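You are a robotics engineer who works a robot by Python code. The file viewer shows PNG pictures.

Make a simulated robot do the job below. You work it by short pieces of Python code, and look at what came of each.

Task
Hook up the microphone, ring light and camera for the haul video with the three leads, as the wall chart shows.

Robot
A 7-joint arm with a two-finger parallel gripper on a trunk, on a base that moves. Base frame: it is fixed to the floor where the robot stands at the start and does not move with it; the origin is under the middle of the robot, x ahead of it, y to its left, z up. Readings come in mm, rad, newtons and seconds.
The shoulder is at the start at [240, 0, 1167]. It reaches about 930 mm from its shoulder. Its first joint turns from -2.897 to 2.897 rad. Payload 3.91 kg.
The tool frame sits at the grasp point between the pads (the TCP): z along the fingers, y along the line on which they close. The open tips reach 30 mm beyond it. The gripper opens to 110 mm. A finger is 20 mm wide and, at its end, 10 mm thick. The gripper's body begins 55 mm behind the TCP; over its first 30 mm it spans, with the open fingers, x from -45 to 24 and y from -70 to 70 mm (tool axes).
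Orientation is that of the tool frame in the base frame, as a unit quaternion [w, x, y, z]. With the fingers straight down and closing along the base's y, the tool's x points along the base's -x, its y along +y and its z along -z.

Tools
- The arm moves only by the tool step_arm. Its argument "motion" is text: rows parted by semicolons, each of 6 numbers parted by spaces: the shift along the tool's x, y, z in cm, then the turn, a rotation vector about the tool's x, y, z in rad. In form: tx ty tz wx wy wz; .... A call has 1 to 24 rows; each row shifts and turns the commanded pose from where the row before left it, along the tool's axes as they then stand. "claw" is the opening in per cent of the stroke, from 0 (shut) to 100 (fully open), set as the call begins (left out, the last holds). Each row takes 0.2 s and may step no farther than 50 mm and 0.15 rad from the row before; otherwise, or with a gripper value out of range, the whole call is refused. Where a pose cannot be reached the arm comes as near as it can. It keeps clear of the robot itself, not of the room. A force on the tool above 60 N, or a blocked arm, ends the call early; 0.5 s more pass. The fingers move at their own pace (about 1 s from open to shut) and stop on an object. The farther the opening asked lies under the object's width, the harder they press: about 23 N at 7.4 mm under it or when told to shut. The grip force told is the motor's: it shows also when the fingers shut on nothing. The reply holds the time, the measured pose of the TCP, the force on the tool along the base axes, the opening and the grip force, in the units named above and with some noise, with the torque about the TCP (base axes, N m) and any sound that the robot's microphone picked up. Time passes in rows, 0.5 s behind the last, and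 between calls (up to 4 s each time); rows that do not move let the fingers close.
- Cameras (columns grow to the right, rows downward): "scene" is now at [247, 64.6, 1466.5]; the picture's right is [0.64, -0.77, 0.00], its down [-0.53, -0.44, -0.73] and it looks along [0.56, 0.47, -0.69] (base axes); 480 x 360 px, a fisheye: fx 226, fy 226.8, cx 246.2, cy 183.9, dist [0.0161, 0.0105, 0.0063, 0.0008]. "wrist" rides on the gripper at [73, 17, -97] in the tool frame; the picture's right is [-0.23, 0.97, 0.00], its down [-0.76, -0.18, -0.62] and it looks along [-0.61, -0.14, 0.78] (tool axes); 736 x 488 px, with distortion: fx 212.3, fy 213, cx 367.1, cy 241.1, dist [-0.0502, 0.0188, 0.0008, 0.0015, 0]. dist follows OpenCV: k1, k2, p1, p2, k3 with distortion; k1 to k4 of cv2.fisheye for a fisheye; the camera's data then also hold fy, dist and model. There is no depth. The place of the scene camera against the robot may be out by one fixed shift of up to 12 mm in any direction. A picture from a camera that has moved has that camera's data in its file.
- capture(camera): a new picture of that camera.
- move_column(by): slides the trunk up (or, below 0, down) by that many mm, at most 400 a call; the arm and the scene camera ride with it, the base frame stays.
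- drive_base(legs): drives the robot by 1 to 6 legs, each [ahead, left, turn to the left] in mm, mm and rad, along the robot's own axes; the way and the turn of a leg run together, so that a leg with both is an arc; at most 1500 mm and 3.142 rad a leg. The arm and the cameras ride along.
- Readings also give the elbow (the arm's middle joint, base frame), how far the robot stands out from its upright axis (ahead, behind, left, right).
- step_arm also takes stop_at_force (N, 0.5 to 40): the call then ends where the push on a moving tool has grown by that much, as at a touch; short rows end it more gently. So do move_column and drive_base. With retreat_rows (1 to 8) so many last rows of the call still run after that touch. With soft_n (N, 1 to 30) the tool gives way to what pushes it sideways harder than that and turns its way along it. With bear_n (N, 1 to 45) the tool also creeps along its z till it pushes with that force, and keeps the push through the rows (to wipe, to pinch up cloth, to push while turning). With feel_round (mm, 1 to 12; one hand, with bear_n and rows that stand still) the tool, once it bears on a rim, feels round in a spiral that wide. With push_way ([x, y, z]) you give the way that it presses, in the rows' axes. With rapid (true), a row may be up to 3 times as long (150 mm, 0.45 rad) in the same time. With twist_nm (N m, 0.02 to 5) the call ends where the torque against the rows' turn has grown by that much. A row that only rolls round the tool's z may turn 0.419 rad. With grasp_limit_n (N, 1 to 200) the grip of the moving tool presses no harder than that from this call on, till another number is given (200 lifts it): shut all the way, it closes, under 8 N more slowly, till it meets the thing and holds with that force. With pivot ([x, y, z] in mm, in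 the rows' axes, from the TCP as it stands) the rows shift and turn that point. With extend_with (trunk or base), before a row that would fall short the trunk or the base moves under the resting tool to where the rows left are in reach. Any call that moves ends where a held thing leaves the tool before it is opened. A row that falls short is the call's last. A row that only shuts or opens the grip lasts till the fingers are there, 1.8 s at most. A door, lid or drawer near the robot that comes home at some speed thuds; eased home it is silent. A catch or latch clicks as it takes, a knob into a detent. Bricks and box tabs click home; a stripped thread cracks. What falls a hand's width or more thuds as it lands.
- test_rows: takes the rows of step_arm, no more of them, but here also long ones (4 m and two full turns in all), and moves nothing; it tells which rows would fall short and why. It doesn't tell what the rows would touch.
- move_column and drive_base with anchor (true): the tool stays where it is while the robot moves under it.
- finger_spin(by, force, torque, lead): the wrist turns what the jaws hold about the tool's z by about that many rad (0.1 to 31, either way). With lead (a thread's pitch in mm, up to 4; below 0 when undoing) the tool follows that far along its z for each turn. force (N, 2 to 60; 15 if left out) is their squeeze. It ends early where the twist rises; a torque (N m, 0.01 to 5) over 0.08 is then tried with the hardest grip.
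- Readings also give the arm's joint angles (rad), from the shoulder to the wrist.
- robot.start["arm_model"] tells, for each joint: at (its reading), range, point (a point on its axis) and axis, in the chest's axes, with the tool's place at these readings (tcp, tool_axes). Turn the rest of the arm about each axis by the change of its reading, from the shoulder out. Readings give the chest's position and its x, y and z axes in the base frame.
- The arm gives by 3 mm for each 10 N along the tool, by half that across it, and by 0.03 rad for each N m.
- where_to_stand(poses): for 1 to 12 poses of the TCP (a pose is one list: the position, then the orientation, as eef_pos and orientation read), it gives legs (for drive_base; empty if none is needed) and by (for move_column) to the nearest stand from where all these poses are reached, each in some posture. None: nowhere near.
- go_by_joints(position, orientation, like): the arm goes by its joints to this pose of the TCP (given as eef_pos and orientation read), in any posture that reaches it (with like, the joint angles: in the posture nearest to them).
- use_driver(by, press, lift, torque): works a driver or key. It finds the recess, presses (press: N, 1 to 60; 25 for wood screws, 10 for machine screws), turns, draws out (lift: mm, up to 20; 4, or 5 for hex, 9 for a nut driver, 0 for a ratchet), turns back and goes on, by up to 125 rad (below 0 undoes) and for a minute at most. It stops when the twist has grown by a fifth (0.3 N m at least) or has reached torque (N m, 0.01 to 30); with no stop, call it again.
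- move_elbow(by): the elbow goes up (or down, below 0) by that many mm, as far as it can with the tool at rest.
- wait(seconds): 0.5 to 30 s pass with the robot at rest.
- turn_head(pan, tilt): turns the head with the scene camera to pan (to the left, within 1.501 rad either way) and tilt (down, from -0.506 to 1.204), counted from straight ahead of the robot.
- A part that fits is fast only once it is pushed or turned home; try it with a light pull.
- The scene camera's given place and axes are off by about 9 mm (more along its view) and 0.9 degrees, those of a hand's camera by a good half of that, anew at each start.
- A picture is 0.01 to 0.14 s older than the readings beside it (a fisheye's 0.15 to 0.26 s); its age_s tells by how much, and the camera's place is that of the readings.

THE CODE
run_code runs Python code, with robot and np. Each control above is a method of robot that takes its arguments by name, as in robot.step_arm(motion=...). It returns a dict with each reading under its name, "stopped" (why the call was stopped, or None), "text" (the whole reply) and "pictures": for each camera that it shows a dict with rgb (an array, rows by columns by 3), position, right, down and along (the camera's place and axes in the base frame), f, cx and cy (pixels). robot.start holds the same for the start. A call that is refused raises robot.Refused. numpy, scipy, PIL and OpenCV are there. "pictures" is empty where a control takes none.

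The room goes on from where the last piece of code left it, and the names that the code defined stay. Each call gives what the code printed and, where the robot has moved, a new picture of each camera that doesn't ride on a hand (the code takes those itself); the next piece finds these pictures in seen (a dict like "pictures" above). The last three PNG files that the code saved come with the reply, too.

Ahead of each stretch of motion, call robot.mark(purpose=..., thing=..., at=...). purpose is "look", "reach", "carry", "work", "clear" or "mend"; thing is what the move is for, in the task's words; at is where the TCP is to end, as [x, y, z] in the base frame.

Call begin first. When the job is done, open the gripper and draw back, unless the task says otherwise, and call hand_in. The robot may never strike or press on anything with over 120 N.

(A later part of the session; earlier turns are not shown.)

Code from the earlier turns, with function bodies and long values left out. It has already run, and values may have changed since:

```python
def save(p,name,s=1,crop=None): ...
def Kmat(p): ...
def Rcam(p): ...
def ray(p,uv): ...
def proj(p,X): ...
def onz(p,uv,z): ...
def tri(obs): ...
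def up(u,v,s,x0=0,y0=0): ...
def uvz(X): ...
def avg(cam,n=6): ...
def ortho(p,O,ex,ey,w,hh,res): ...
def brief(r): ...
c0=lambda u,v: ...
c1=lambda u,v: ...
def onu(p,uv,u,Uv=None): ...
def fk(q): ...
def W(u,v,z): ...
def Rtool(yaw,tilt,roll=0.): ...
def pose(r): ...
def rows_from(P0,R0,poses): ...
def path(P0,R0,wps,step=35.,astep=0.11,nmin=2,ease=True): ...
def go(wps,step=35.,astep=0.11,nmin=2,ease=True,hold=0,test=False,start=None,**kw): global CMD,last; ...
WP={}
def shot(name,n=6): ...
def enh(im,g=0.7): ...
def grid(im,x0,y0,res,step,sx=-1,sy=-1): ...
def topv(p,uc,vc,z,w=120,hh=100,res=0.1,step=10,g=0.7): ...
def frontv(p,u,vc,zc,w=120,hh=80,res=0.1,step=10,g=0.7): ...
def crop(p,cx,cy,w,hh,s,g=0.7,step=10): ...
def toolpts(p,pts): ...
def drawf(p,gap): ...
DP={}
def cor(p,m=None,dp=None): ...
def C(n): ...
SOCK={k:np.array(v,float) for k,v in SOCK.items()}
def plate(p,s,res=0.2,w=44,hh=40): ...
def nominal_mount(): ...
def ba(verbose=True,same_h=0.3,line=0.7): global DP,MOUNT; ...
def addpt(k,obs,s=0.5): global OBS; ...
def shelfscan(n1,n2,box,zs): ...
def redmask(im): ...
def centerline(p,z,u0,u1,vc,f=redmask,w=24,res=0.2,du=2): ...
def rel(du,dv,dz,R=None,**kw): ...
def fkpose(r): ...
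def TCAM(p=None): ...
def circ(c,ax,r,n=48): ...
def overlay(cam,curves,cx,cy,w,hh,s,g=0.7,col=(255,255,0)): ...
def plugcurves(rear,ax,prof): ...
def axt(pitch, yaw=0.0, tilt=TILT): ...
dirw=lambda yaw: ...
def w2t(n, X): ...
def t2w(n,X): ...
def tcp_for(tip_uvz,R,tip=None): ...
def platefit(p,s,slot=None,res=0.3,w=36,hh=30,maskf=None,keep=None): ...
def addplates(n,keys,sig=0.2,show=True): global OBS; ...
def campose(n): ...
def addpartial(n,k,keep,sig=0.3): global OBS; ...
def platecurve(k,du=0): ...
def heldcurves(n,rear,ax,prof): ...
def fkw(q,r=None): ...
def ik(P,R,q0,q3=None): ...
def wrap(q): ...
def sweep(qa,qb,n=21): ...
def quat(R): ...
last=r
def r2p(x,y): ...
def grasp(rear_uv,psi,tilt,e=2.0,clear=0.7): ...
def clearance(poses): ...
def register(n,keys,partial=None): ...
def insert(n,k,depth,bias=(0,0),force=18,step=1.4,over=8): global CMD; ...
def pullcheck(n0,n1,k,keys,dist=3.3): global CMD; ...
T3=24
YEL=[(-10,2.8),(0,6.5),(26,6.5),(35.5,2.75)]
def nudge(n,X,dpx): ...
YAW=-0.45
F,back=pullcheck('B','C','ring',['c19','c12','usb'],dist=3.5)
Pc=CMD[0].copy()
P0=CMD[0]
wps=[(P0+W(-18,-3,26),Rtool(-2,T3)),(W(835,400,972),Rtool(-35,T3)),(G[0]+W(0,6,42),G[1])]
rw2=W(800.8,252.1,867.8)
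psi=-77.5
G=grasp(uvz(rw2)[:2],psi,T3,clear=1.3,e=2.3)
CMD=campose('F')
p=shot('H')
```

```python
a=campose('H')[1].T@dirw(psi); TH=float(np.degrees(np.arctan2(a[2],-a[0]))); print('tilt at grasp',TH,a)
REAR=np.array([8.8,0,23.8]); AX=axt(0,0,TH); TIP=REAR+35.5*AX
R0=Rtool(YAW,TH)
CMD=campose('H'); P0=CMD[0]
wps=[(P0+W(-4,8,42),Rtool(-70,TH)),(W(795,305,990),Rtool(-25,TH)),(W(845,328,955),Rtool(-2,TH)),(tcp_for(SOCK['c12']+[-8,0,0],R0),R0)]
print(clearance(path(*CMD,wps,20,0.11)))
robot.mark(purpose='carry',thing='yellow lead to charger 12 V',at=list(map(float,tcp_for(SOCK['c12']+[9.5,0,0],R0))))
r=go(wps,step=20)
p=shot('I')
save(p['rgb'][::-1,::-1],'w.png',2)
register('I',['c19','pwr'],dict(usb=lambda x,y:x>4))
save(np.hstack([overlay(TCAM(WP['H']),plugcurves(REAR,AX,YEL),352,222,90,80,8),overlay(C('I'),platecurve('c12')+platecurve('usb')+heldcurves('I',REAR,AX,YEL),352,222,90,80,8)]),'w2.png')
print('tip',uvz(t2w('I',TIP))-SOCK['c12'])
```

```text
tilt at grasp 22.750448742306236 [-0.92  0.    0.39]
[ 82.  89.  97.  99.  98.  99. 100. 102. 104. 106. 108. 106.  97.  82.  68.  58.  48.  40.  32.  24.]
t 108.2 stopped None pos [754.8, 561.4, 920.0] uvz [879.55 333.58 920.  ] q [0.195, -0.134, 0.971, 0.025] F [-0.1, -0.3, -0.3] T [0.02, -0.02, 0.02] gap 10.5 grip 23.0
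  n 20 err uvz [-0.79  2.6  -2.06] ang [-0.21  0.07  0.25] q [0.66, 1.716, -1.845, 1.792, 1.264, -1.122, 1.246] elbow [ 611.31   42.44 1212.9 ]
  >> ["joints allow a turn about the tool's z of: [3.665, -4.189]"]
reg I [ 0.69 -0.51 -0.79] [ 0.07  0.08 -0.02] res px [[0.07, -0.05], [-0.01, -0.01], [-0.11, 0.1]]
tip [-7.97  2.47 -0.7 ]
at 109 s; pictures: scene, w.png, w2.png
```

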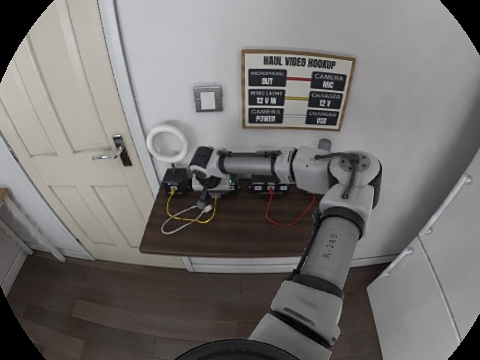

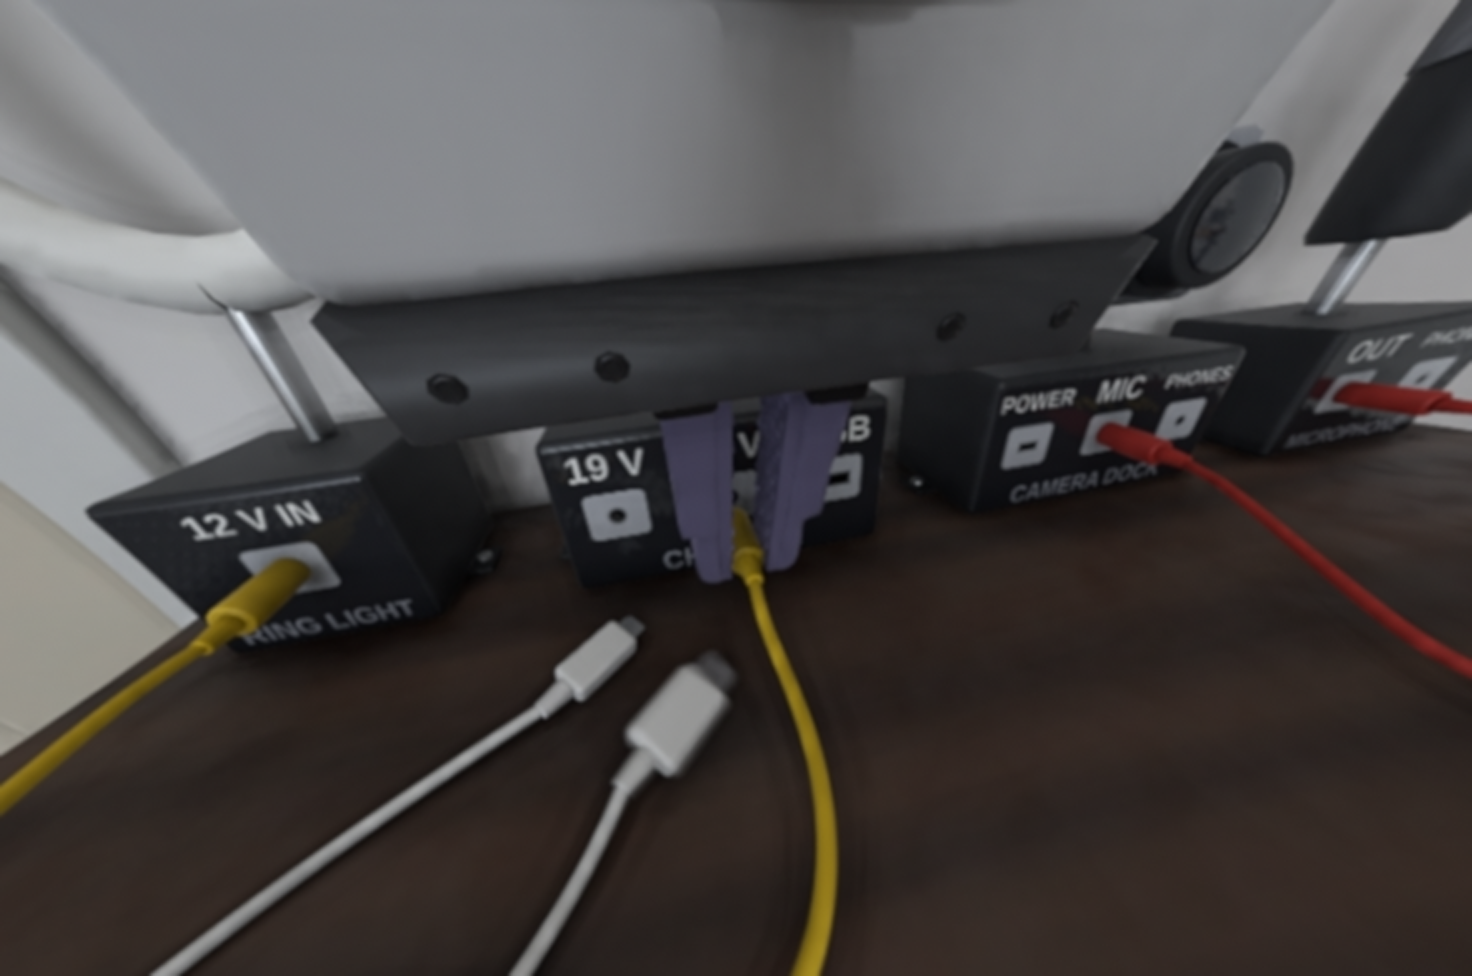

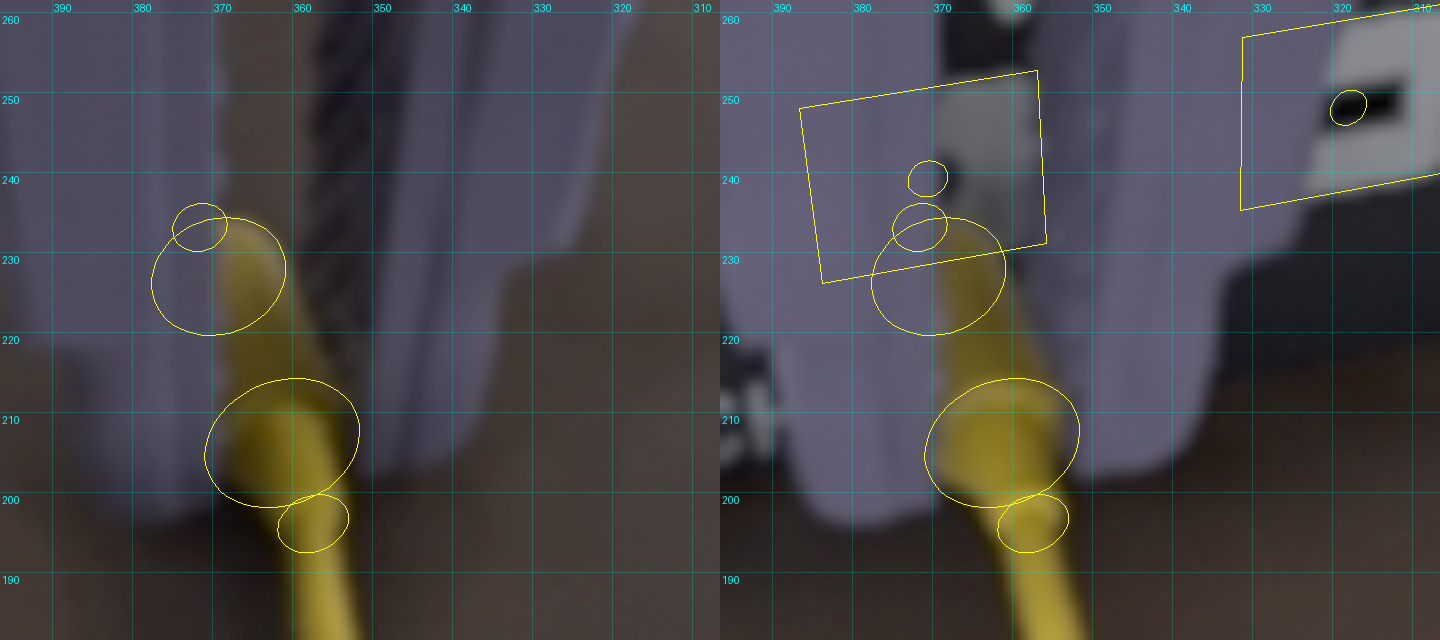

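```python
robot.mark(purpose='work',thing='yellow plug into charger 12 V',at=list(map(float,tcp_for(SOCK['c12']+[9.5,0,0],R0))))
r=insert('I','c12',9.5,bias=(0,0.0),over=9,step=1.3)
p=shot('J'); register('J',['c19','pwr','ph']); print('tip',uvz(t2w('J',TIP))-SOCK['c12'])
save(np.hstack([overlay(C(n),platecurve('c12')+platecurve('usb')+heldcurves(n,REAR,AX,YEL),352,222,90,80,8) for n in 'IJ']),'w2.png')
```

```text
tip [-7.97  2.47 -0.7 ] axis deg [-0.13 -0.08]
t 113.4 stopped stopped in row 21: the force on the tool changed by as much as was asked; the commanded pose now lies on the row's line, as far along as the tool got pos [772.5, 564.0, 923.6] uvz [897.29 331.24 923.6 ] q [0.184, -0.134, 0.973, 0.023] F [-3.9, -1.6, 1.2] T [-0.02, 0.04, -0.03] gap 10.5 grip 22.6
  n 21 err uvz [-9.59  0.52  1.48] ang [-0.05  1.28 -0.11] q [0.639, 1.696, -1.827, 1.712, 1.306, -1.136, 1.171] elbow [ 618.14   52.56 1204.1 ]
  >> ["joints allow a turn about the tool's z of: [3.665, -4.189]", 'heard: snap', "stopped in row 21: the force on the tool changed by as much as was asked; the commanded pose now lies on the row's line, as far along as the tool got"]
reg J [-0.67 -0.02 -0.21] [-0.   -0.08 -0.05] res px [[-0.01, -0.01], [-0.05, -0.02], [0.03, 0.03]]
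tip [ 9.04  0.03 -0.04]
at 113 s; pictures: scene, w2.png
```

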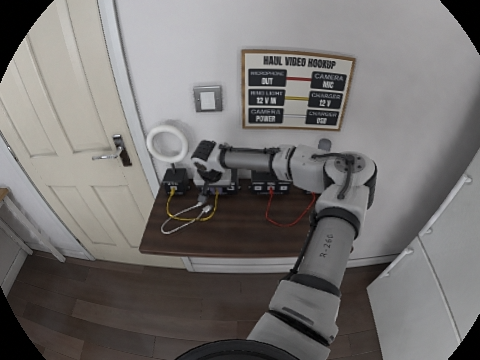

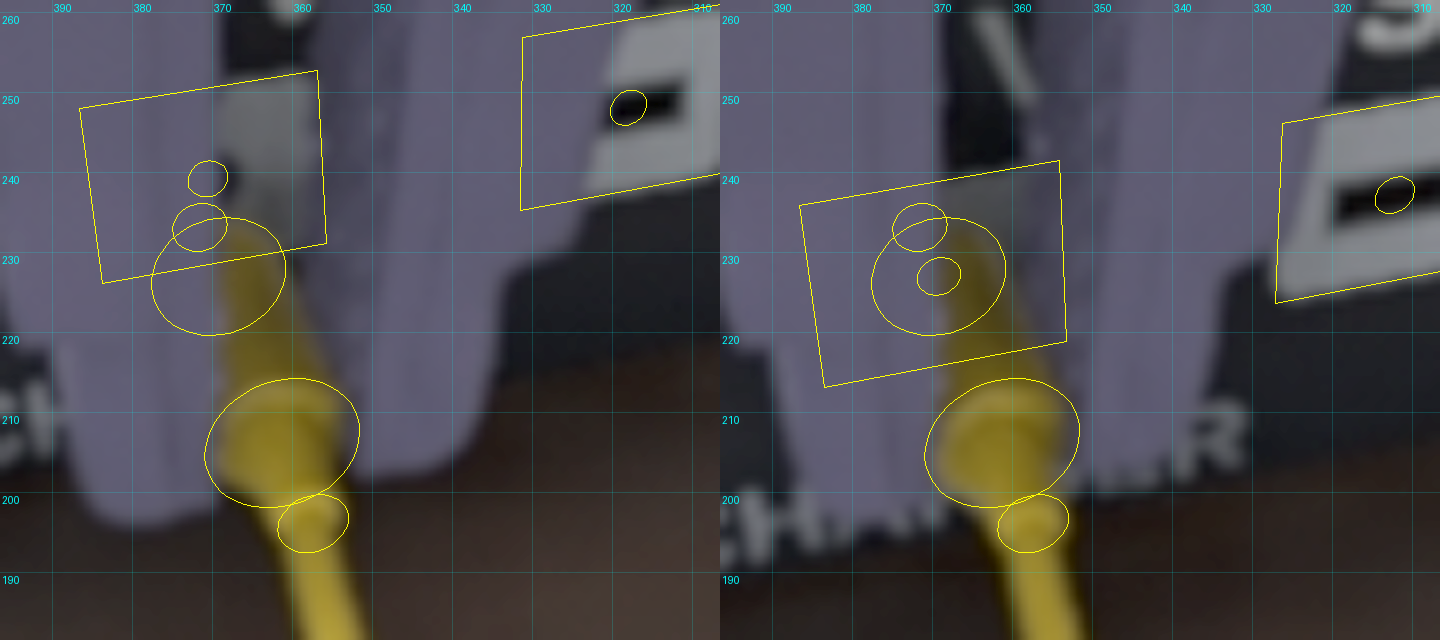

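```python
F,back=pullcheck('J','K','c12',['c19','pwr','ph'],dist=3.3)
assert back<1.2 and F>1.0
robot.mark(purpose='clear',thing='yellow plug in charger 12 V',at=list(map(float,CMD[0]+W(-18,0,30))))
r=rel(0,0,0,nmin=1,claw=27)
p=shot('L'); register('L',['pwr','ph'])
save(p['rgb'][::-1,::-1],'w.png',2)
save(topv(avg('scene',6),820,340,867+2,500,340,0.5,50),'top2.png')
save(np.hstack([topv(C(n),860,368,866,90,100,0.11,5) for n in 'IK']),'top.png')
```

```text
t 115.3 stopped None pos [772.3, 563.9, 923.7] uvz [897.07 331.2  923.7 ] q [0.187, -0.135, 0.973, 0.024] F [4.7, 1.9, -3.1] T [0.06, -0.06, 0.05] gap 10.5 grip 23.2
  n 9 err uvz [2.36 0.14 0.8 ] ang [ 0.09 -0.37  0.16] q [0.644, 1.698, -1.827, 1.719, 1.299, -1.134, 1.176] elbow [ 615.02   48.56 1203.1 ]
  >> ['mean force: [4.21, 1.79, -2.82]', "joints allow a turn about the tool's z of: [3.665, -4.189]"]
reg K [-0.75 -0.7   0.75] [ 0.09  0.02 -0.09] res px [[-0.05, -0.03], [-0.01, -0.02], [0.04, 0.02]]
pull F [ 4.54  0.57 -2.82] tip [ 9.04  0.03 -0.04] -> [8.93 0.02 0.3 ]
t 117.3 stopped None pos [771.6, 563.5, 926.6] uvz [896.29 331.01 926.6 ] q [0.187, -0.135, 0.973, 0.024] F [-0.1, 0.3, 0.2] T [0.02, 0.03, -0.03] gap 29.4 grip 0.1
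  n 1 err uvz [-1.47  0.07  3.54] ang [ 0.05 -0.07  0.07] q [0.646, 1.702, -1.819, 1.724, 1.304, -1.141, 1.173] elbow [ 615.11   48.12 1210.  ]
  >> ['mean force: [0.0, -0.08, -0.03]', "joints allow a turn about the tool's z of: [3.665, -4.189]"]
reg L [-0.56 -0.29  0.11] [ 0.06  0.06 -0.03] res px [[-0.11, -0.05], [0.09, 0.04]]
at 117 s; pictures: scene, w.png, top2.png, top.png
```

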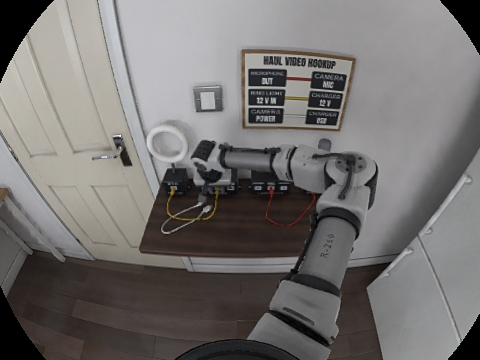

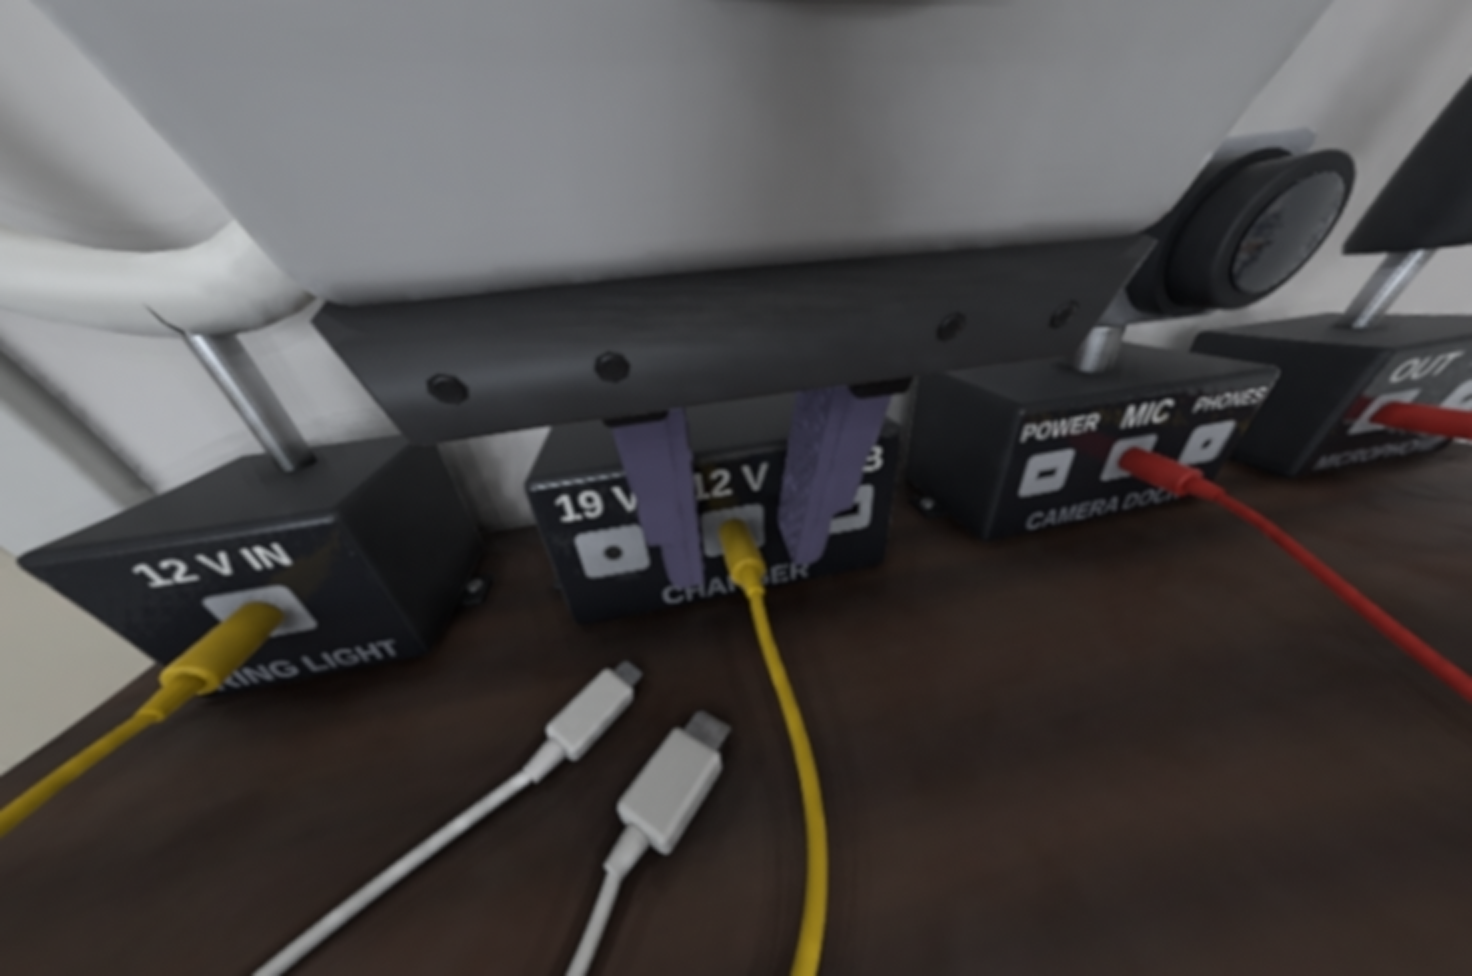

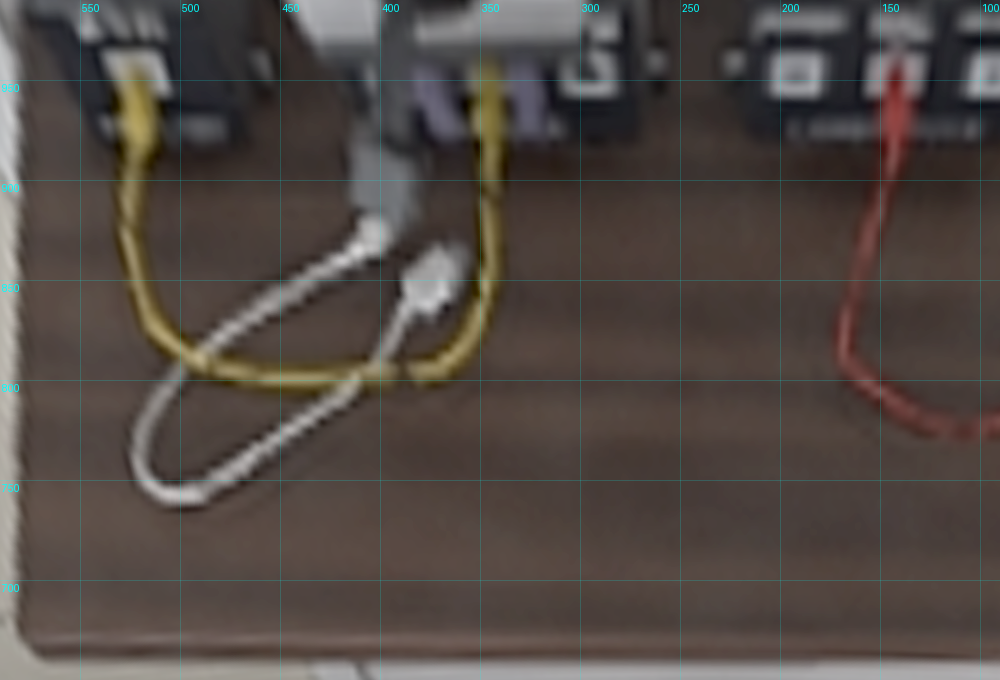

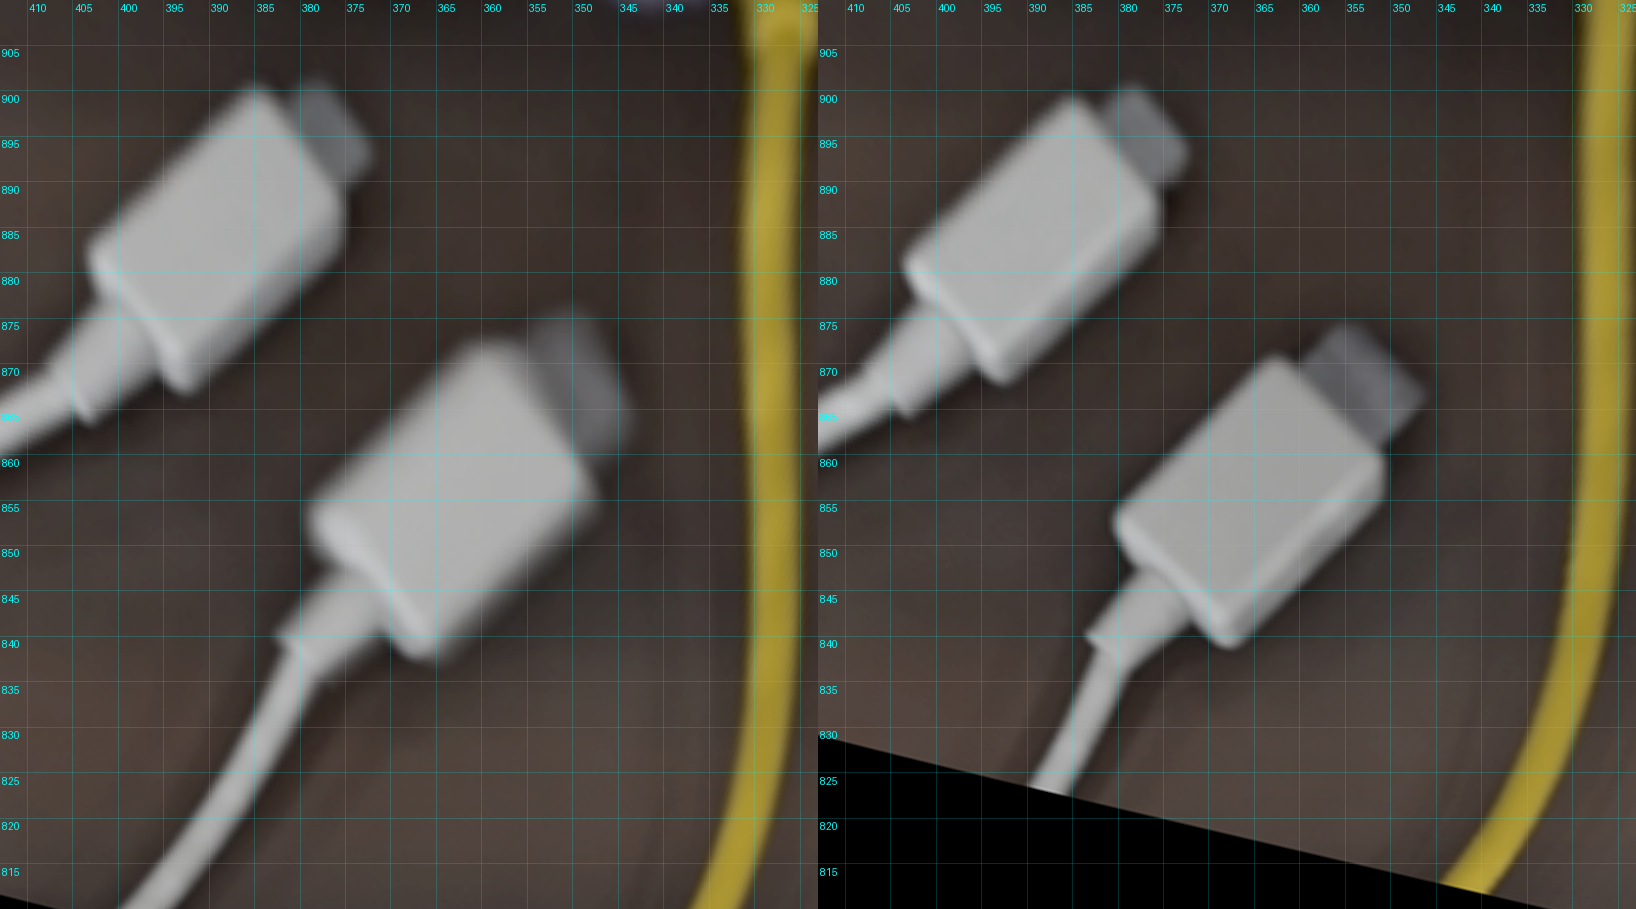

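```python
def boxcurves(c0,ax,left,s0,s1,w,hh):
    upv=np.cross(ax,left); cs=[]
    R4=lambda s:[c0+ax*s+left*a*w/2+upv*b*hh/2 for a,b in [(1,1),(1,-1),(-1,-1),(-1,1),(1,1)]]
    A,B=R4(s0),R4(s1); return [np.array(A),np.array(B)]+[np.array([A[i],B[i]]) for i in range(4)]
UA=dict(b=(26,16.5,8.5),t=(9.5,12,4.5)); UC=dict(b=(26,14.3,7.5),t=(6.5,8.3,2.5))
def usbcurves(rear,ax,left,M): return boxcurves(rear,ax,left,0,*M['b'])+boxcurves(rear,ax,left,M['b'][0],M['b'][0]+M['t'][0],*M['t'][1:])
ZV=861.7
w2r=W(844.6,373.6,ZV+4.25); w2p=-44.5; w1r=W(873.7,397.6,ZV+3.75); w1p=-46.5
def both(): return usbcurves(w2r,dirw(w2p),dirw(w2p+90),UA)+usbcurves(w1r,dirw(w1p),dirw(w1p+90),UC)
save(overlay(C('L'),both(),420,110,130,120,10),'w1.png')
save(np.hstack([topv(C(n),868,372,ZV+8.2,75,80,0.09,5) for n in 'KL']),'top.png')
save(crop(C('D'),170,160,180,110,8),'w2.png')
```

```text
at 117 s; pictures: w1.png, top.png, w2.png
```

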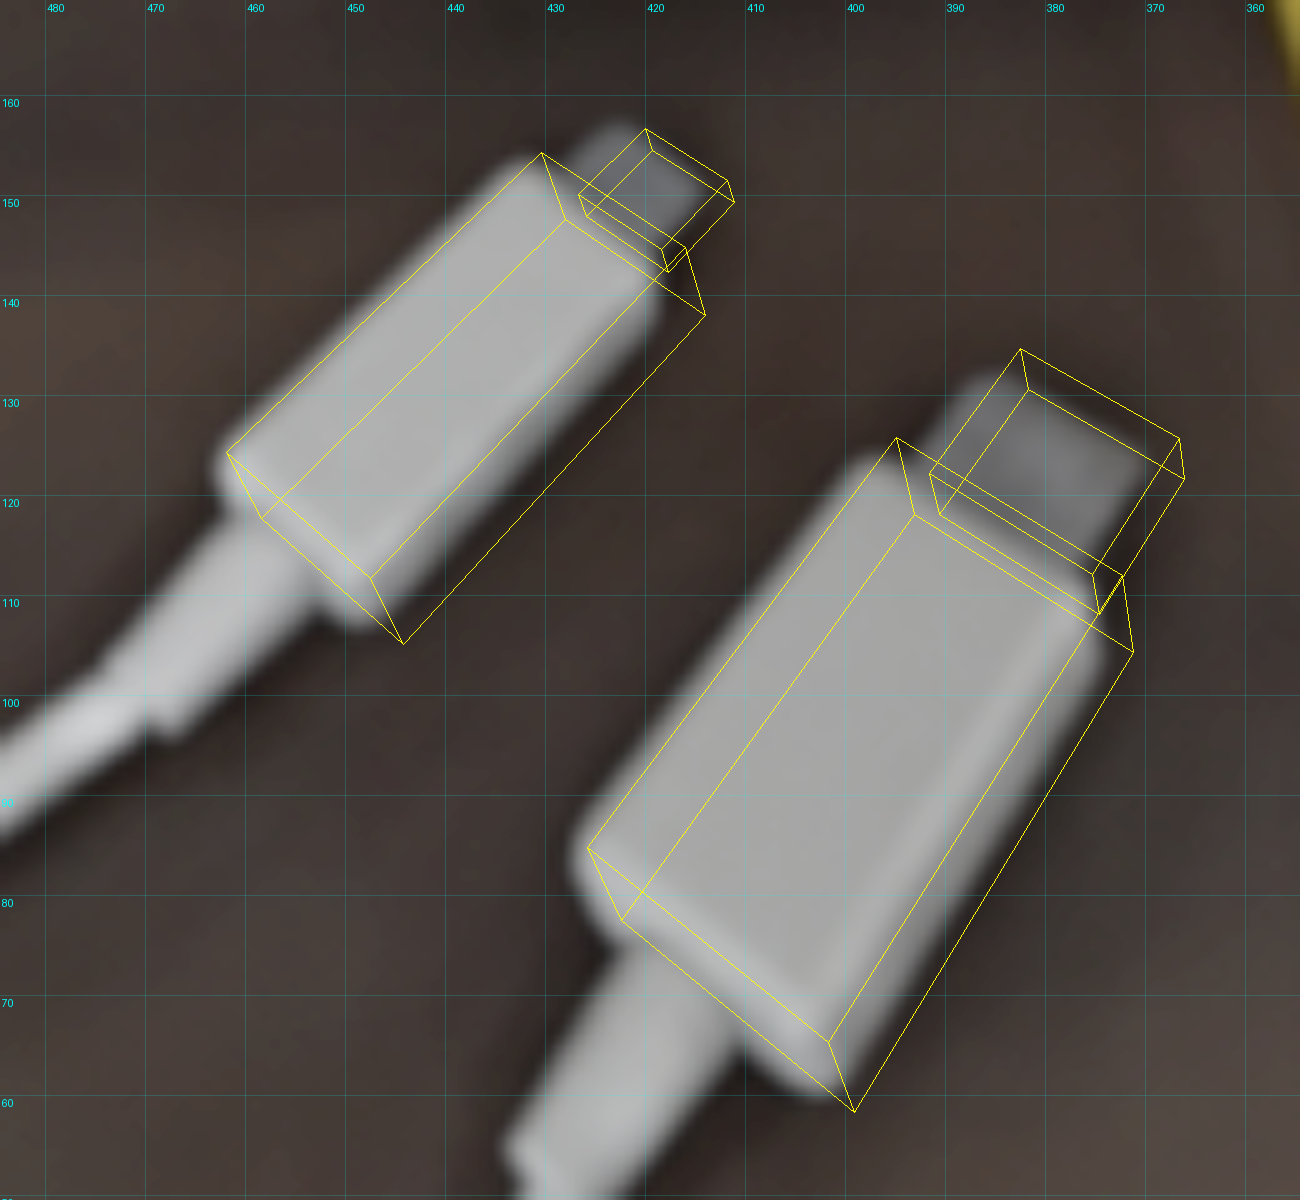

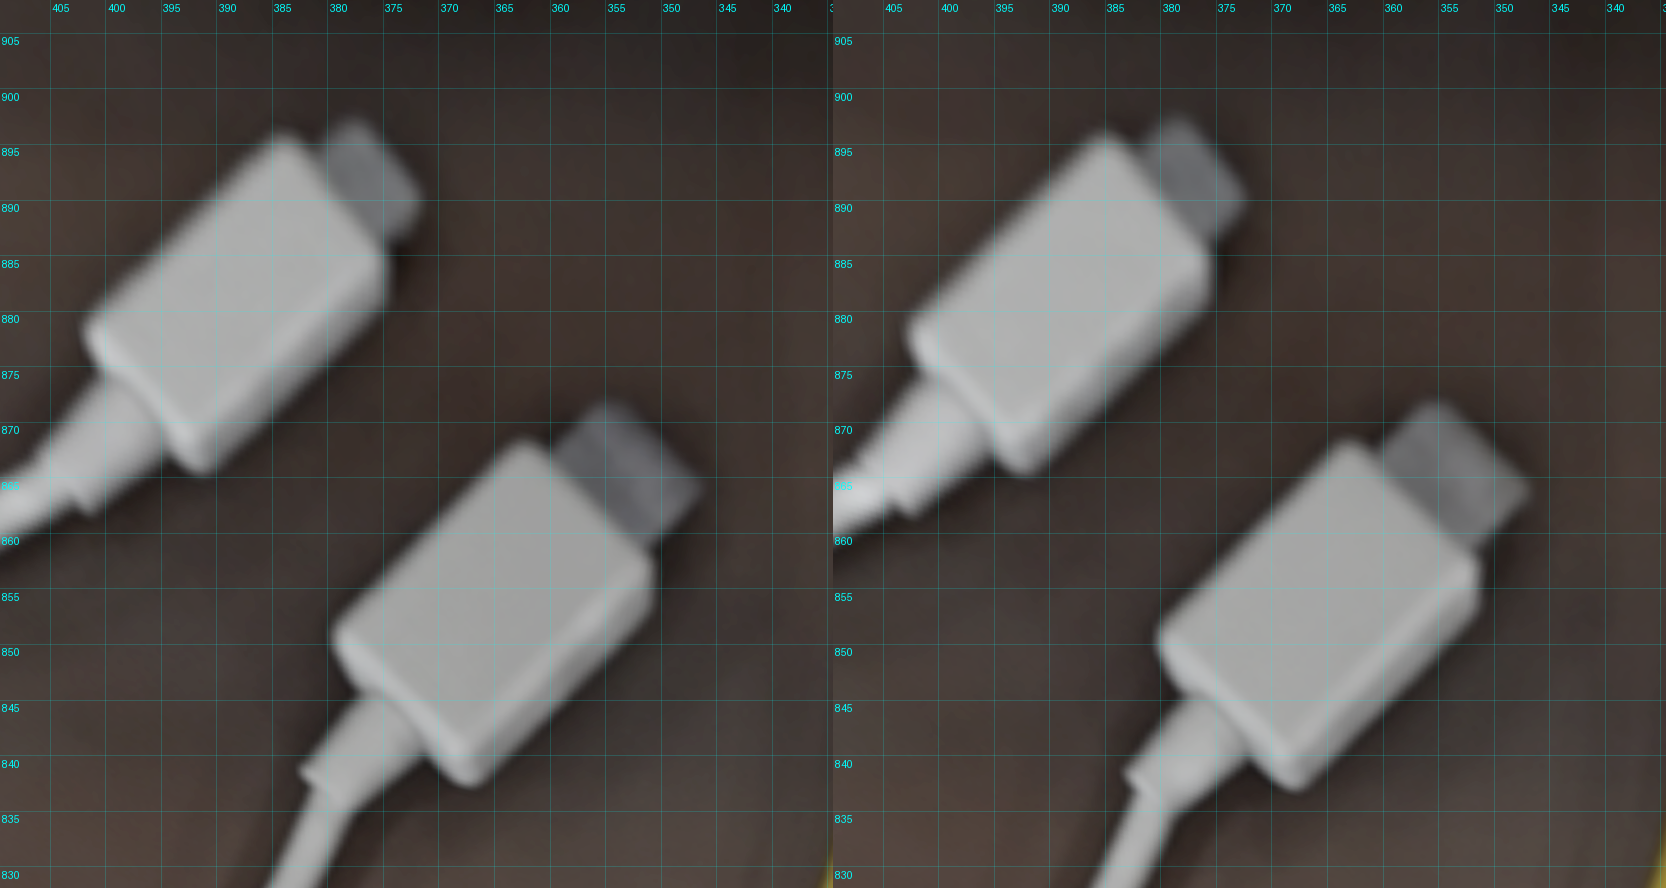

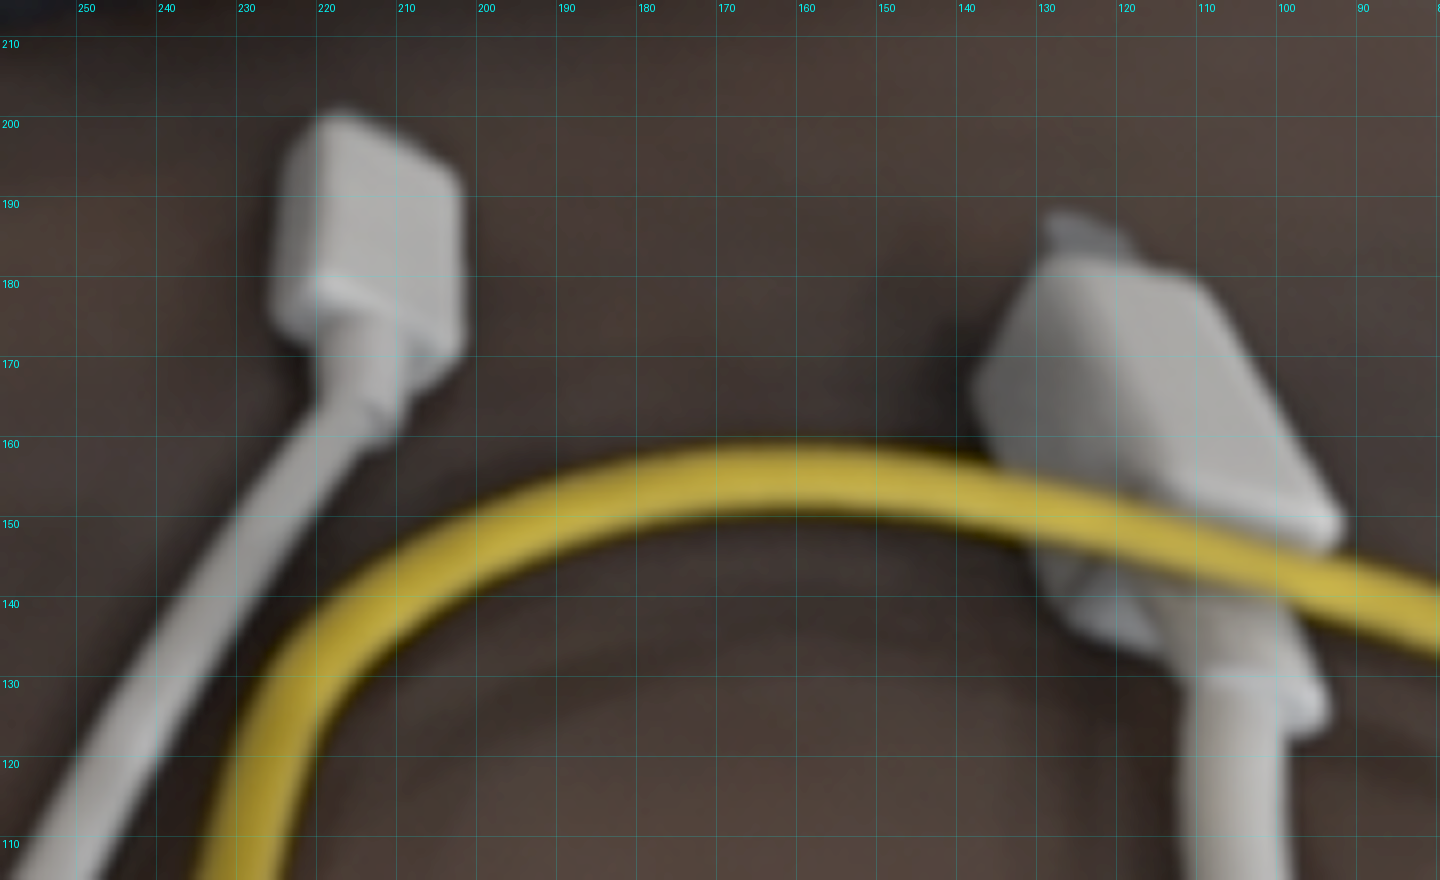

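```python
UA=dict(b=(25.2,16.3,8.5),t=(8.3,12,4.5)); UC=dict(b=(25.3,14.5,7.5),t=(6.8,8.3,2.5))
w2r=W(845.3,374.3,ZV+4.25); w2p=-44.3; w1r=W(873.4,398.0,ZV+3.75); w1p=-45.5
T4=18
G=grasp(uvz(w2r)[:2],w2p,T4,clear=0.4,e=1.5)
CMD=campose('L'); P0=CMD[0]
wps=[(P0+W(-14,2,22),Rtool(-3,22)),(G[0]+W(6,-2,52),Rtool(-36,19)),(G[0]+W(0,0,17),G[1])]
print(clearance(path(*CMD,wps,16,0.1)))
robot.mark(purpose='reach',thing='white lead, USB-A plug',at=list(map(float,G[0])))
r=go(wps,step=16,astep=0.1,claw=24)
p=shot('M'); register('M',['usb','c19']); print(uvz(campose('M')[0]-G[0]),uvz(fkpose(last)[0]-G[0]))
save(p['rgb'][::-1,::-1],'w.png',2)
save(overlay(C('M'),both(),380,195,130,90,10),'w1.png')
```

```text
[13. 17. 22. 25. 29. 33. 36. 39. 41. 44. 45. 47. 48.]
t 121.0 stopped None pos [710.1, 588.0, 906.1] uvz [843.83 371.39 906.1 ] q [0.151, 0.242, 0.957, -0.041] F [0.5, -0.5, -0.1] T [0.02, -0.01, -0.01] gap 26.6 grip 0.0
  n 13 err uvz [-2.71 -1.69 -3.52] ang [-0.23  0.21 -0.  ] q [0.468, 1.677, -1.838, 1.709, 1.356, -1.433, 2.047] elbow [ 645.28  103.79 1195.6 ]
  >> ["joints allow a turn about the tool's z of: [1.222, -5.061]"]
reg M [-0.9   0.08  0.47] [-2.33 -0.04 -4.73] res px [[0.22, 6.03], [-0.21, -0.42]]
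[-2.04 -4.25 16.55] [-3.02  1.12 12.85]
at 121 s; pictures: scene, w.png, w1.png
```

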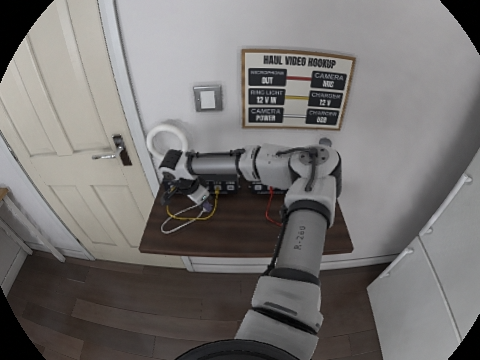

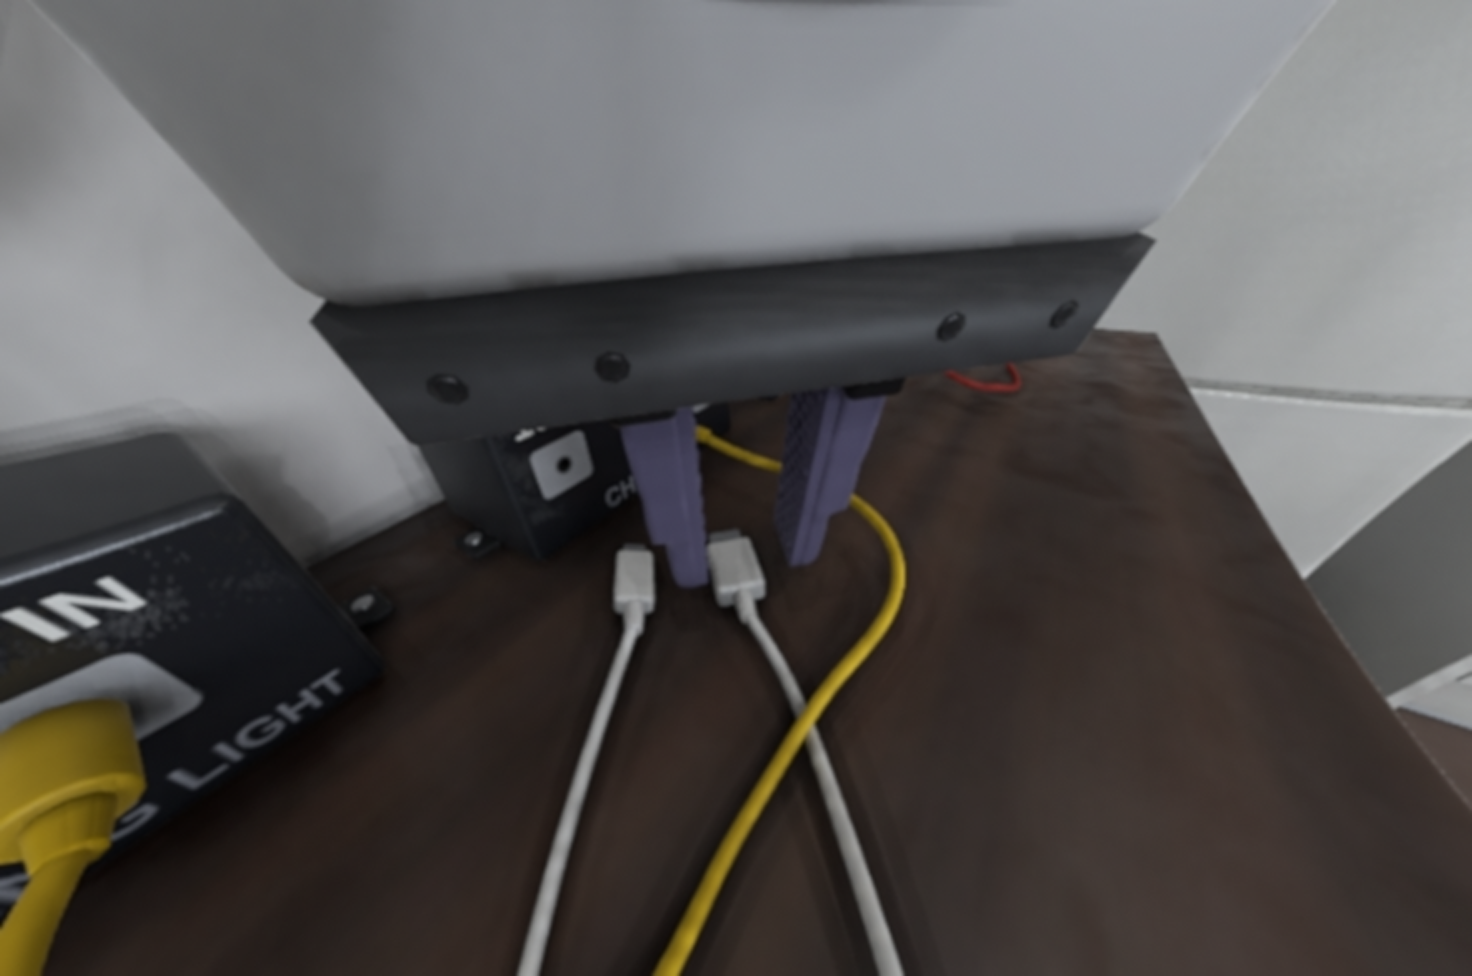

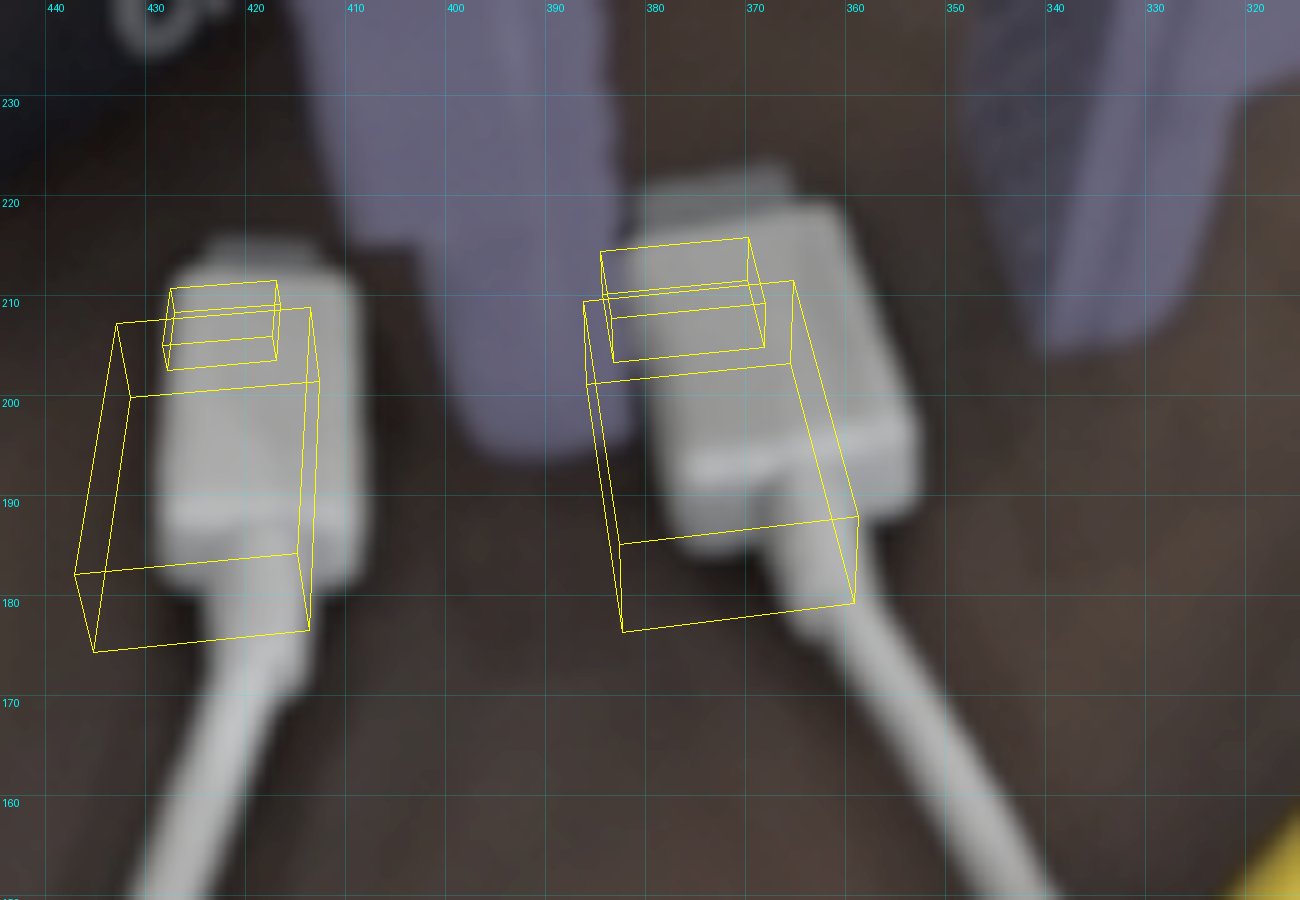

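```python
DP['M']=np.zeros(6); register('M',['c19']); print(uvz(campose('M')[0]-G[0]),uvz(fkpose(last)[0]-G[0]))
save(overlay(C('M'),both(),380,195,130,90,10),'w1.png')
print(w2t('M',w2r),campose('M')[1].T@dirw(w2p))
```

```text
reg M [-0.17  0.47  0.04] [-0.06 -0.03  0.03] res px [[-0.01, 0.02]]
[-2.94 -1.29 12.87] [-3.02  1.12 12.85]
[12.74  3.18 37.42] [-0.95 -0.    0.31]
at 121 s; pictures: w1.png
```

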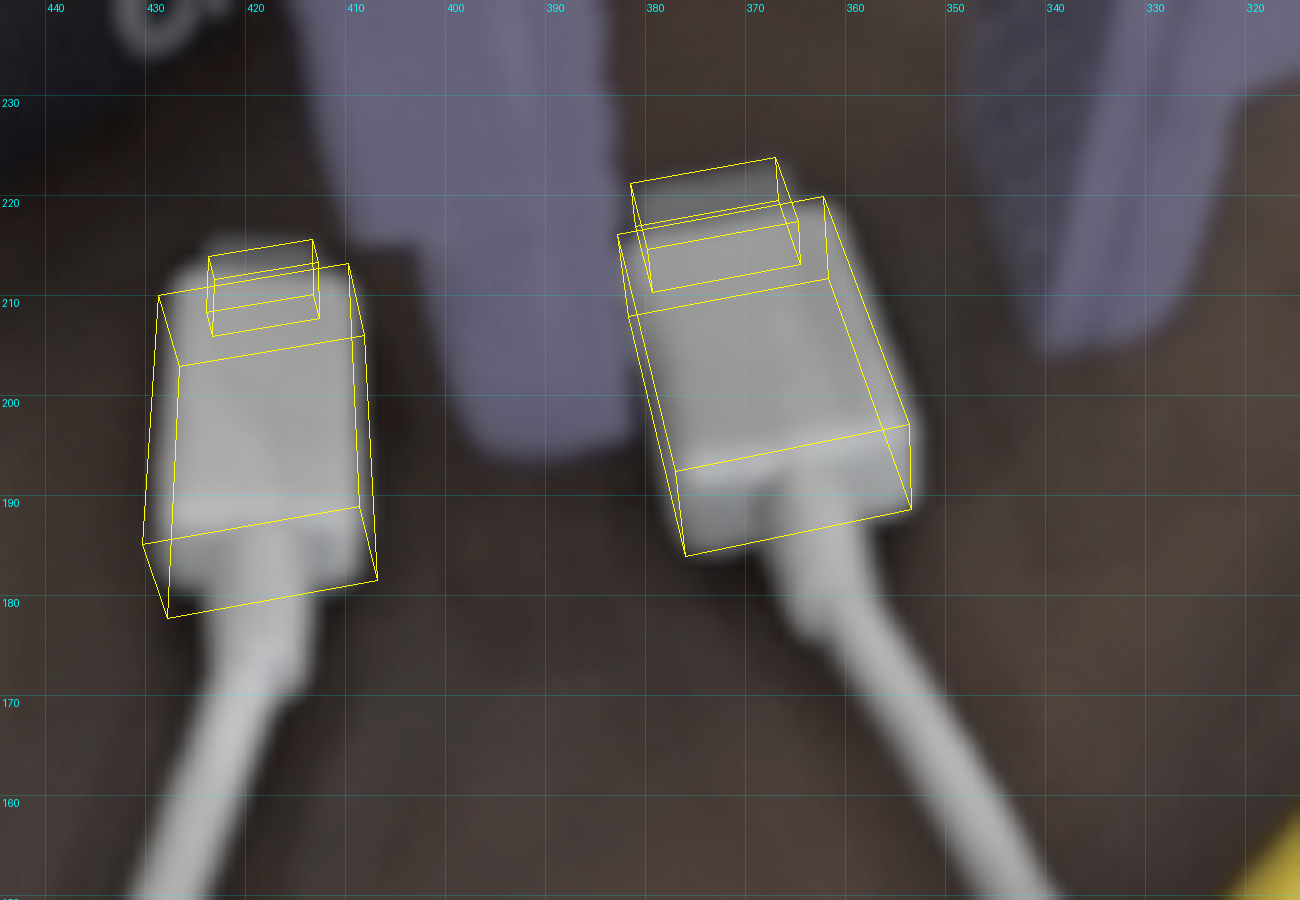

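```python
CMD=campose('M')
r=go([(G[0]+W(0,0,8),G[1]),G],step=2.3,stop_at_force=5)
p=shot('N'); print(uvz(campose('N')[0]-G[0]),uvz(fkpose(last)[0]-G[0]))
r=rel(0,0,0,nmin=1,claw=0)
p=shot('O'); print(uvz(campose('O')[0]-G[0]),uvz(fkpose(last)[0]-G[0]))
save(np.hstack([overlay(C(n),both(),362,215,60,70,12) for n in 'NO']),'w2.png')
print(w2t('N',w2r),w2t('O',w2r),campose('O')[1].T@dirw(w2p))
```

```text
t 123.0 stopped None pos [712.6, 590.7, 891.8] uvz [846.98 373.31 891.8 ] q [0.148, 0.242, 0.958, -0.037] F [0.5, -0.3, -0.3] T [0.03, -0.04, 0.01] gap 26.6 grip 0.0
  n 8 err uvz [ 0.43  0.22 -0.82] ang [0.34 0.29 0.08] q [0.463, 1.651, -1.848, 1.688, 1.335, -1.417, 2.042] elbow [ 645.05  103.34 1183.7 ]
  >> ["joints allow a turn about the tool's z of: [1.222, -5.061]"]
[ 1.44 -0.42 -1.29] [0.98 1.75 0.09]
t 123.8 stopped None pos [713.1, 590.8, 891.9] uvz [847.48 373.27 891.9 ] q [0.148, 0.242, 0.958, -0.037] F [0.0, 0.1, 0.1] T [-0.04, -0.01, -0.04] gap 16.2 grip 23.0
  n 1 err uvz [ 0.94  0.18 -0.72] ang [0.34 0.29 0.08] q [0.463, 1.651, -1.848, 1.688, 1.335, -1.417, 2.04] elbow [ 645.05  103.34 1183.7 ]
  >> ['mean force: [0.22, 0.34, -0.08]', "joints allow a turn about the tool's z of: [1.222, -5.061]"]
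[ 1.82 -0.53 -1.29] [0.98 1.75 0.09]
[10.56 -0.72 23.28] [10.89 -0.9  23.18] [-0.95 -0.    0.3 ]
at 124 s; pictures: scene, w2.png
```

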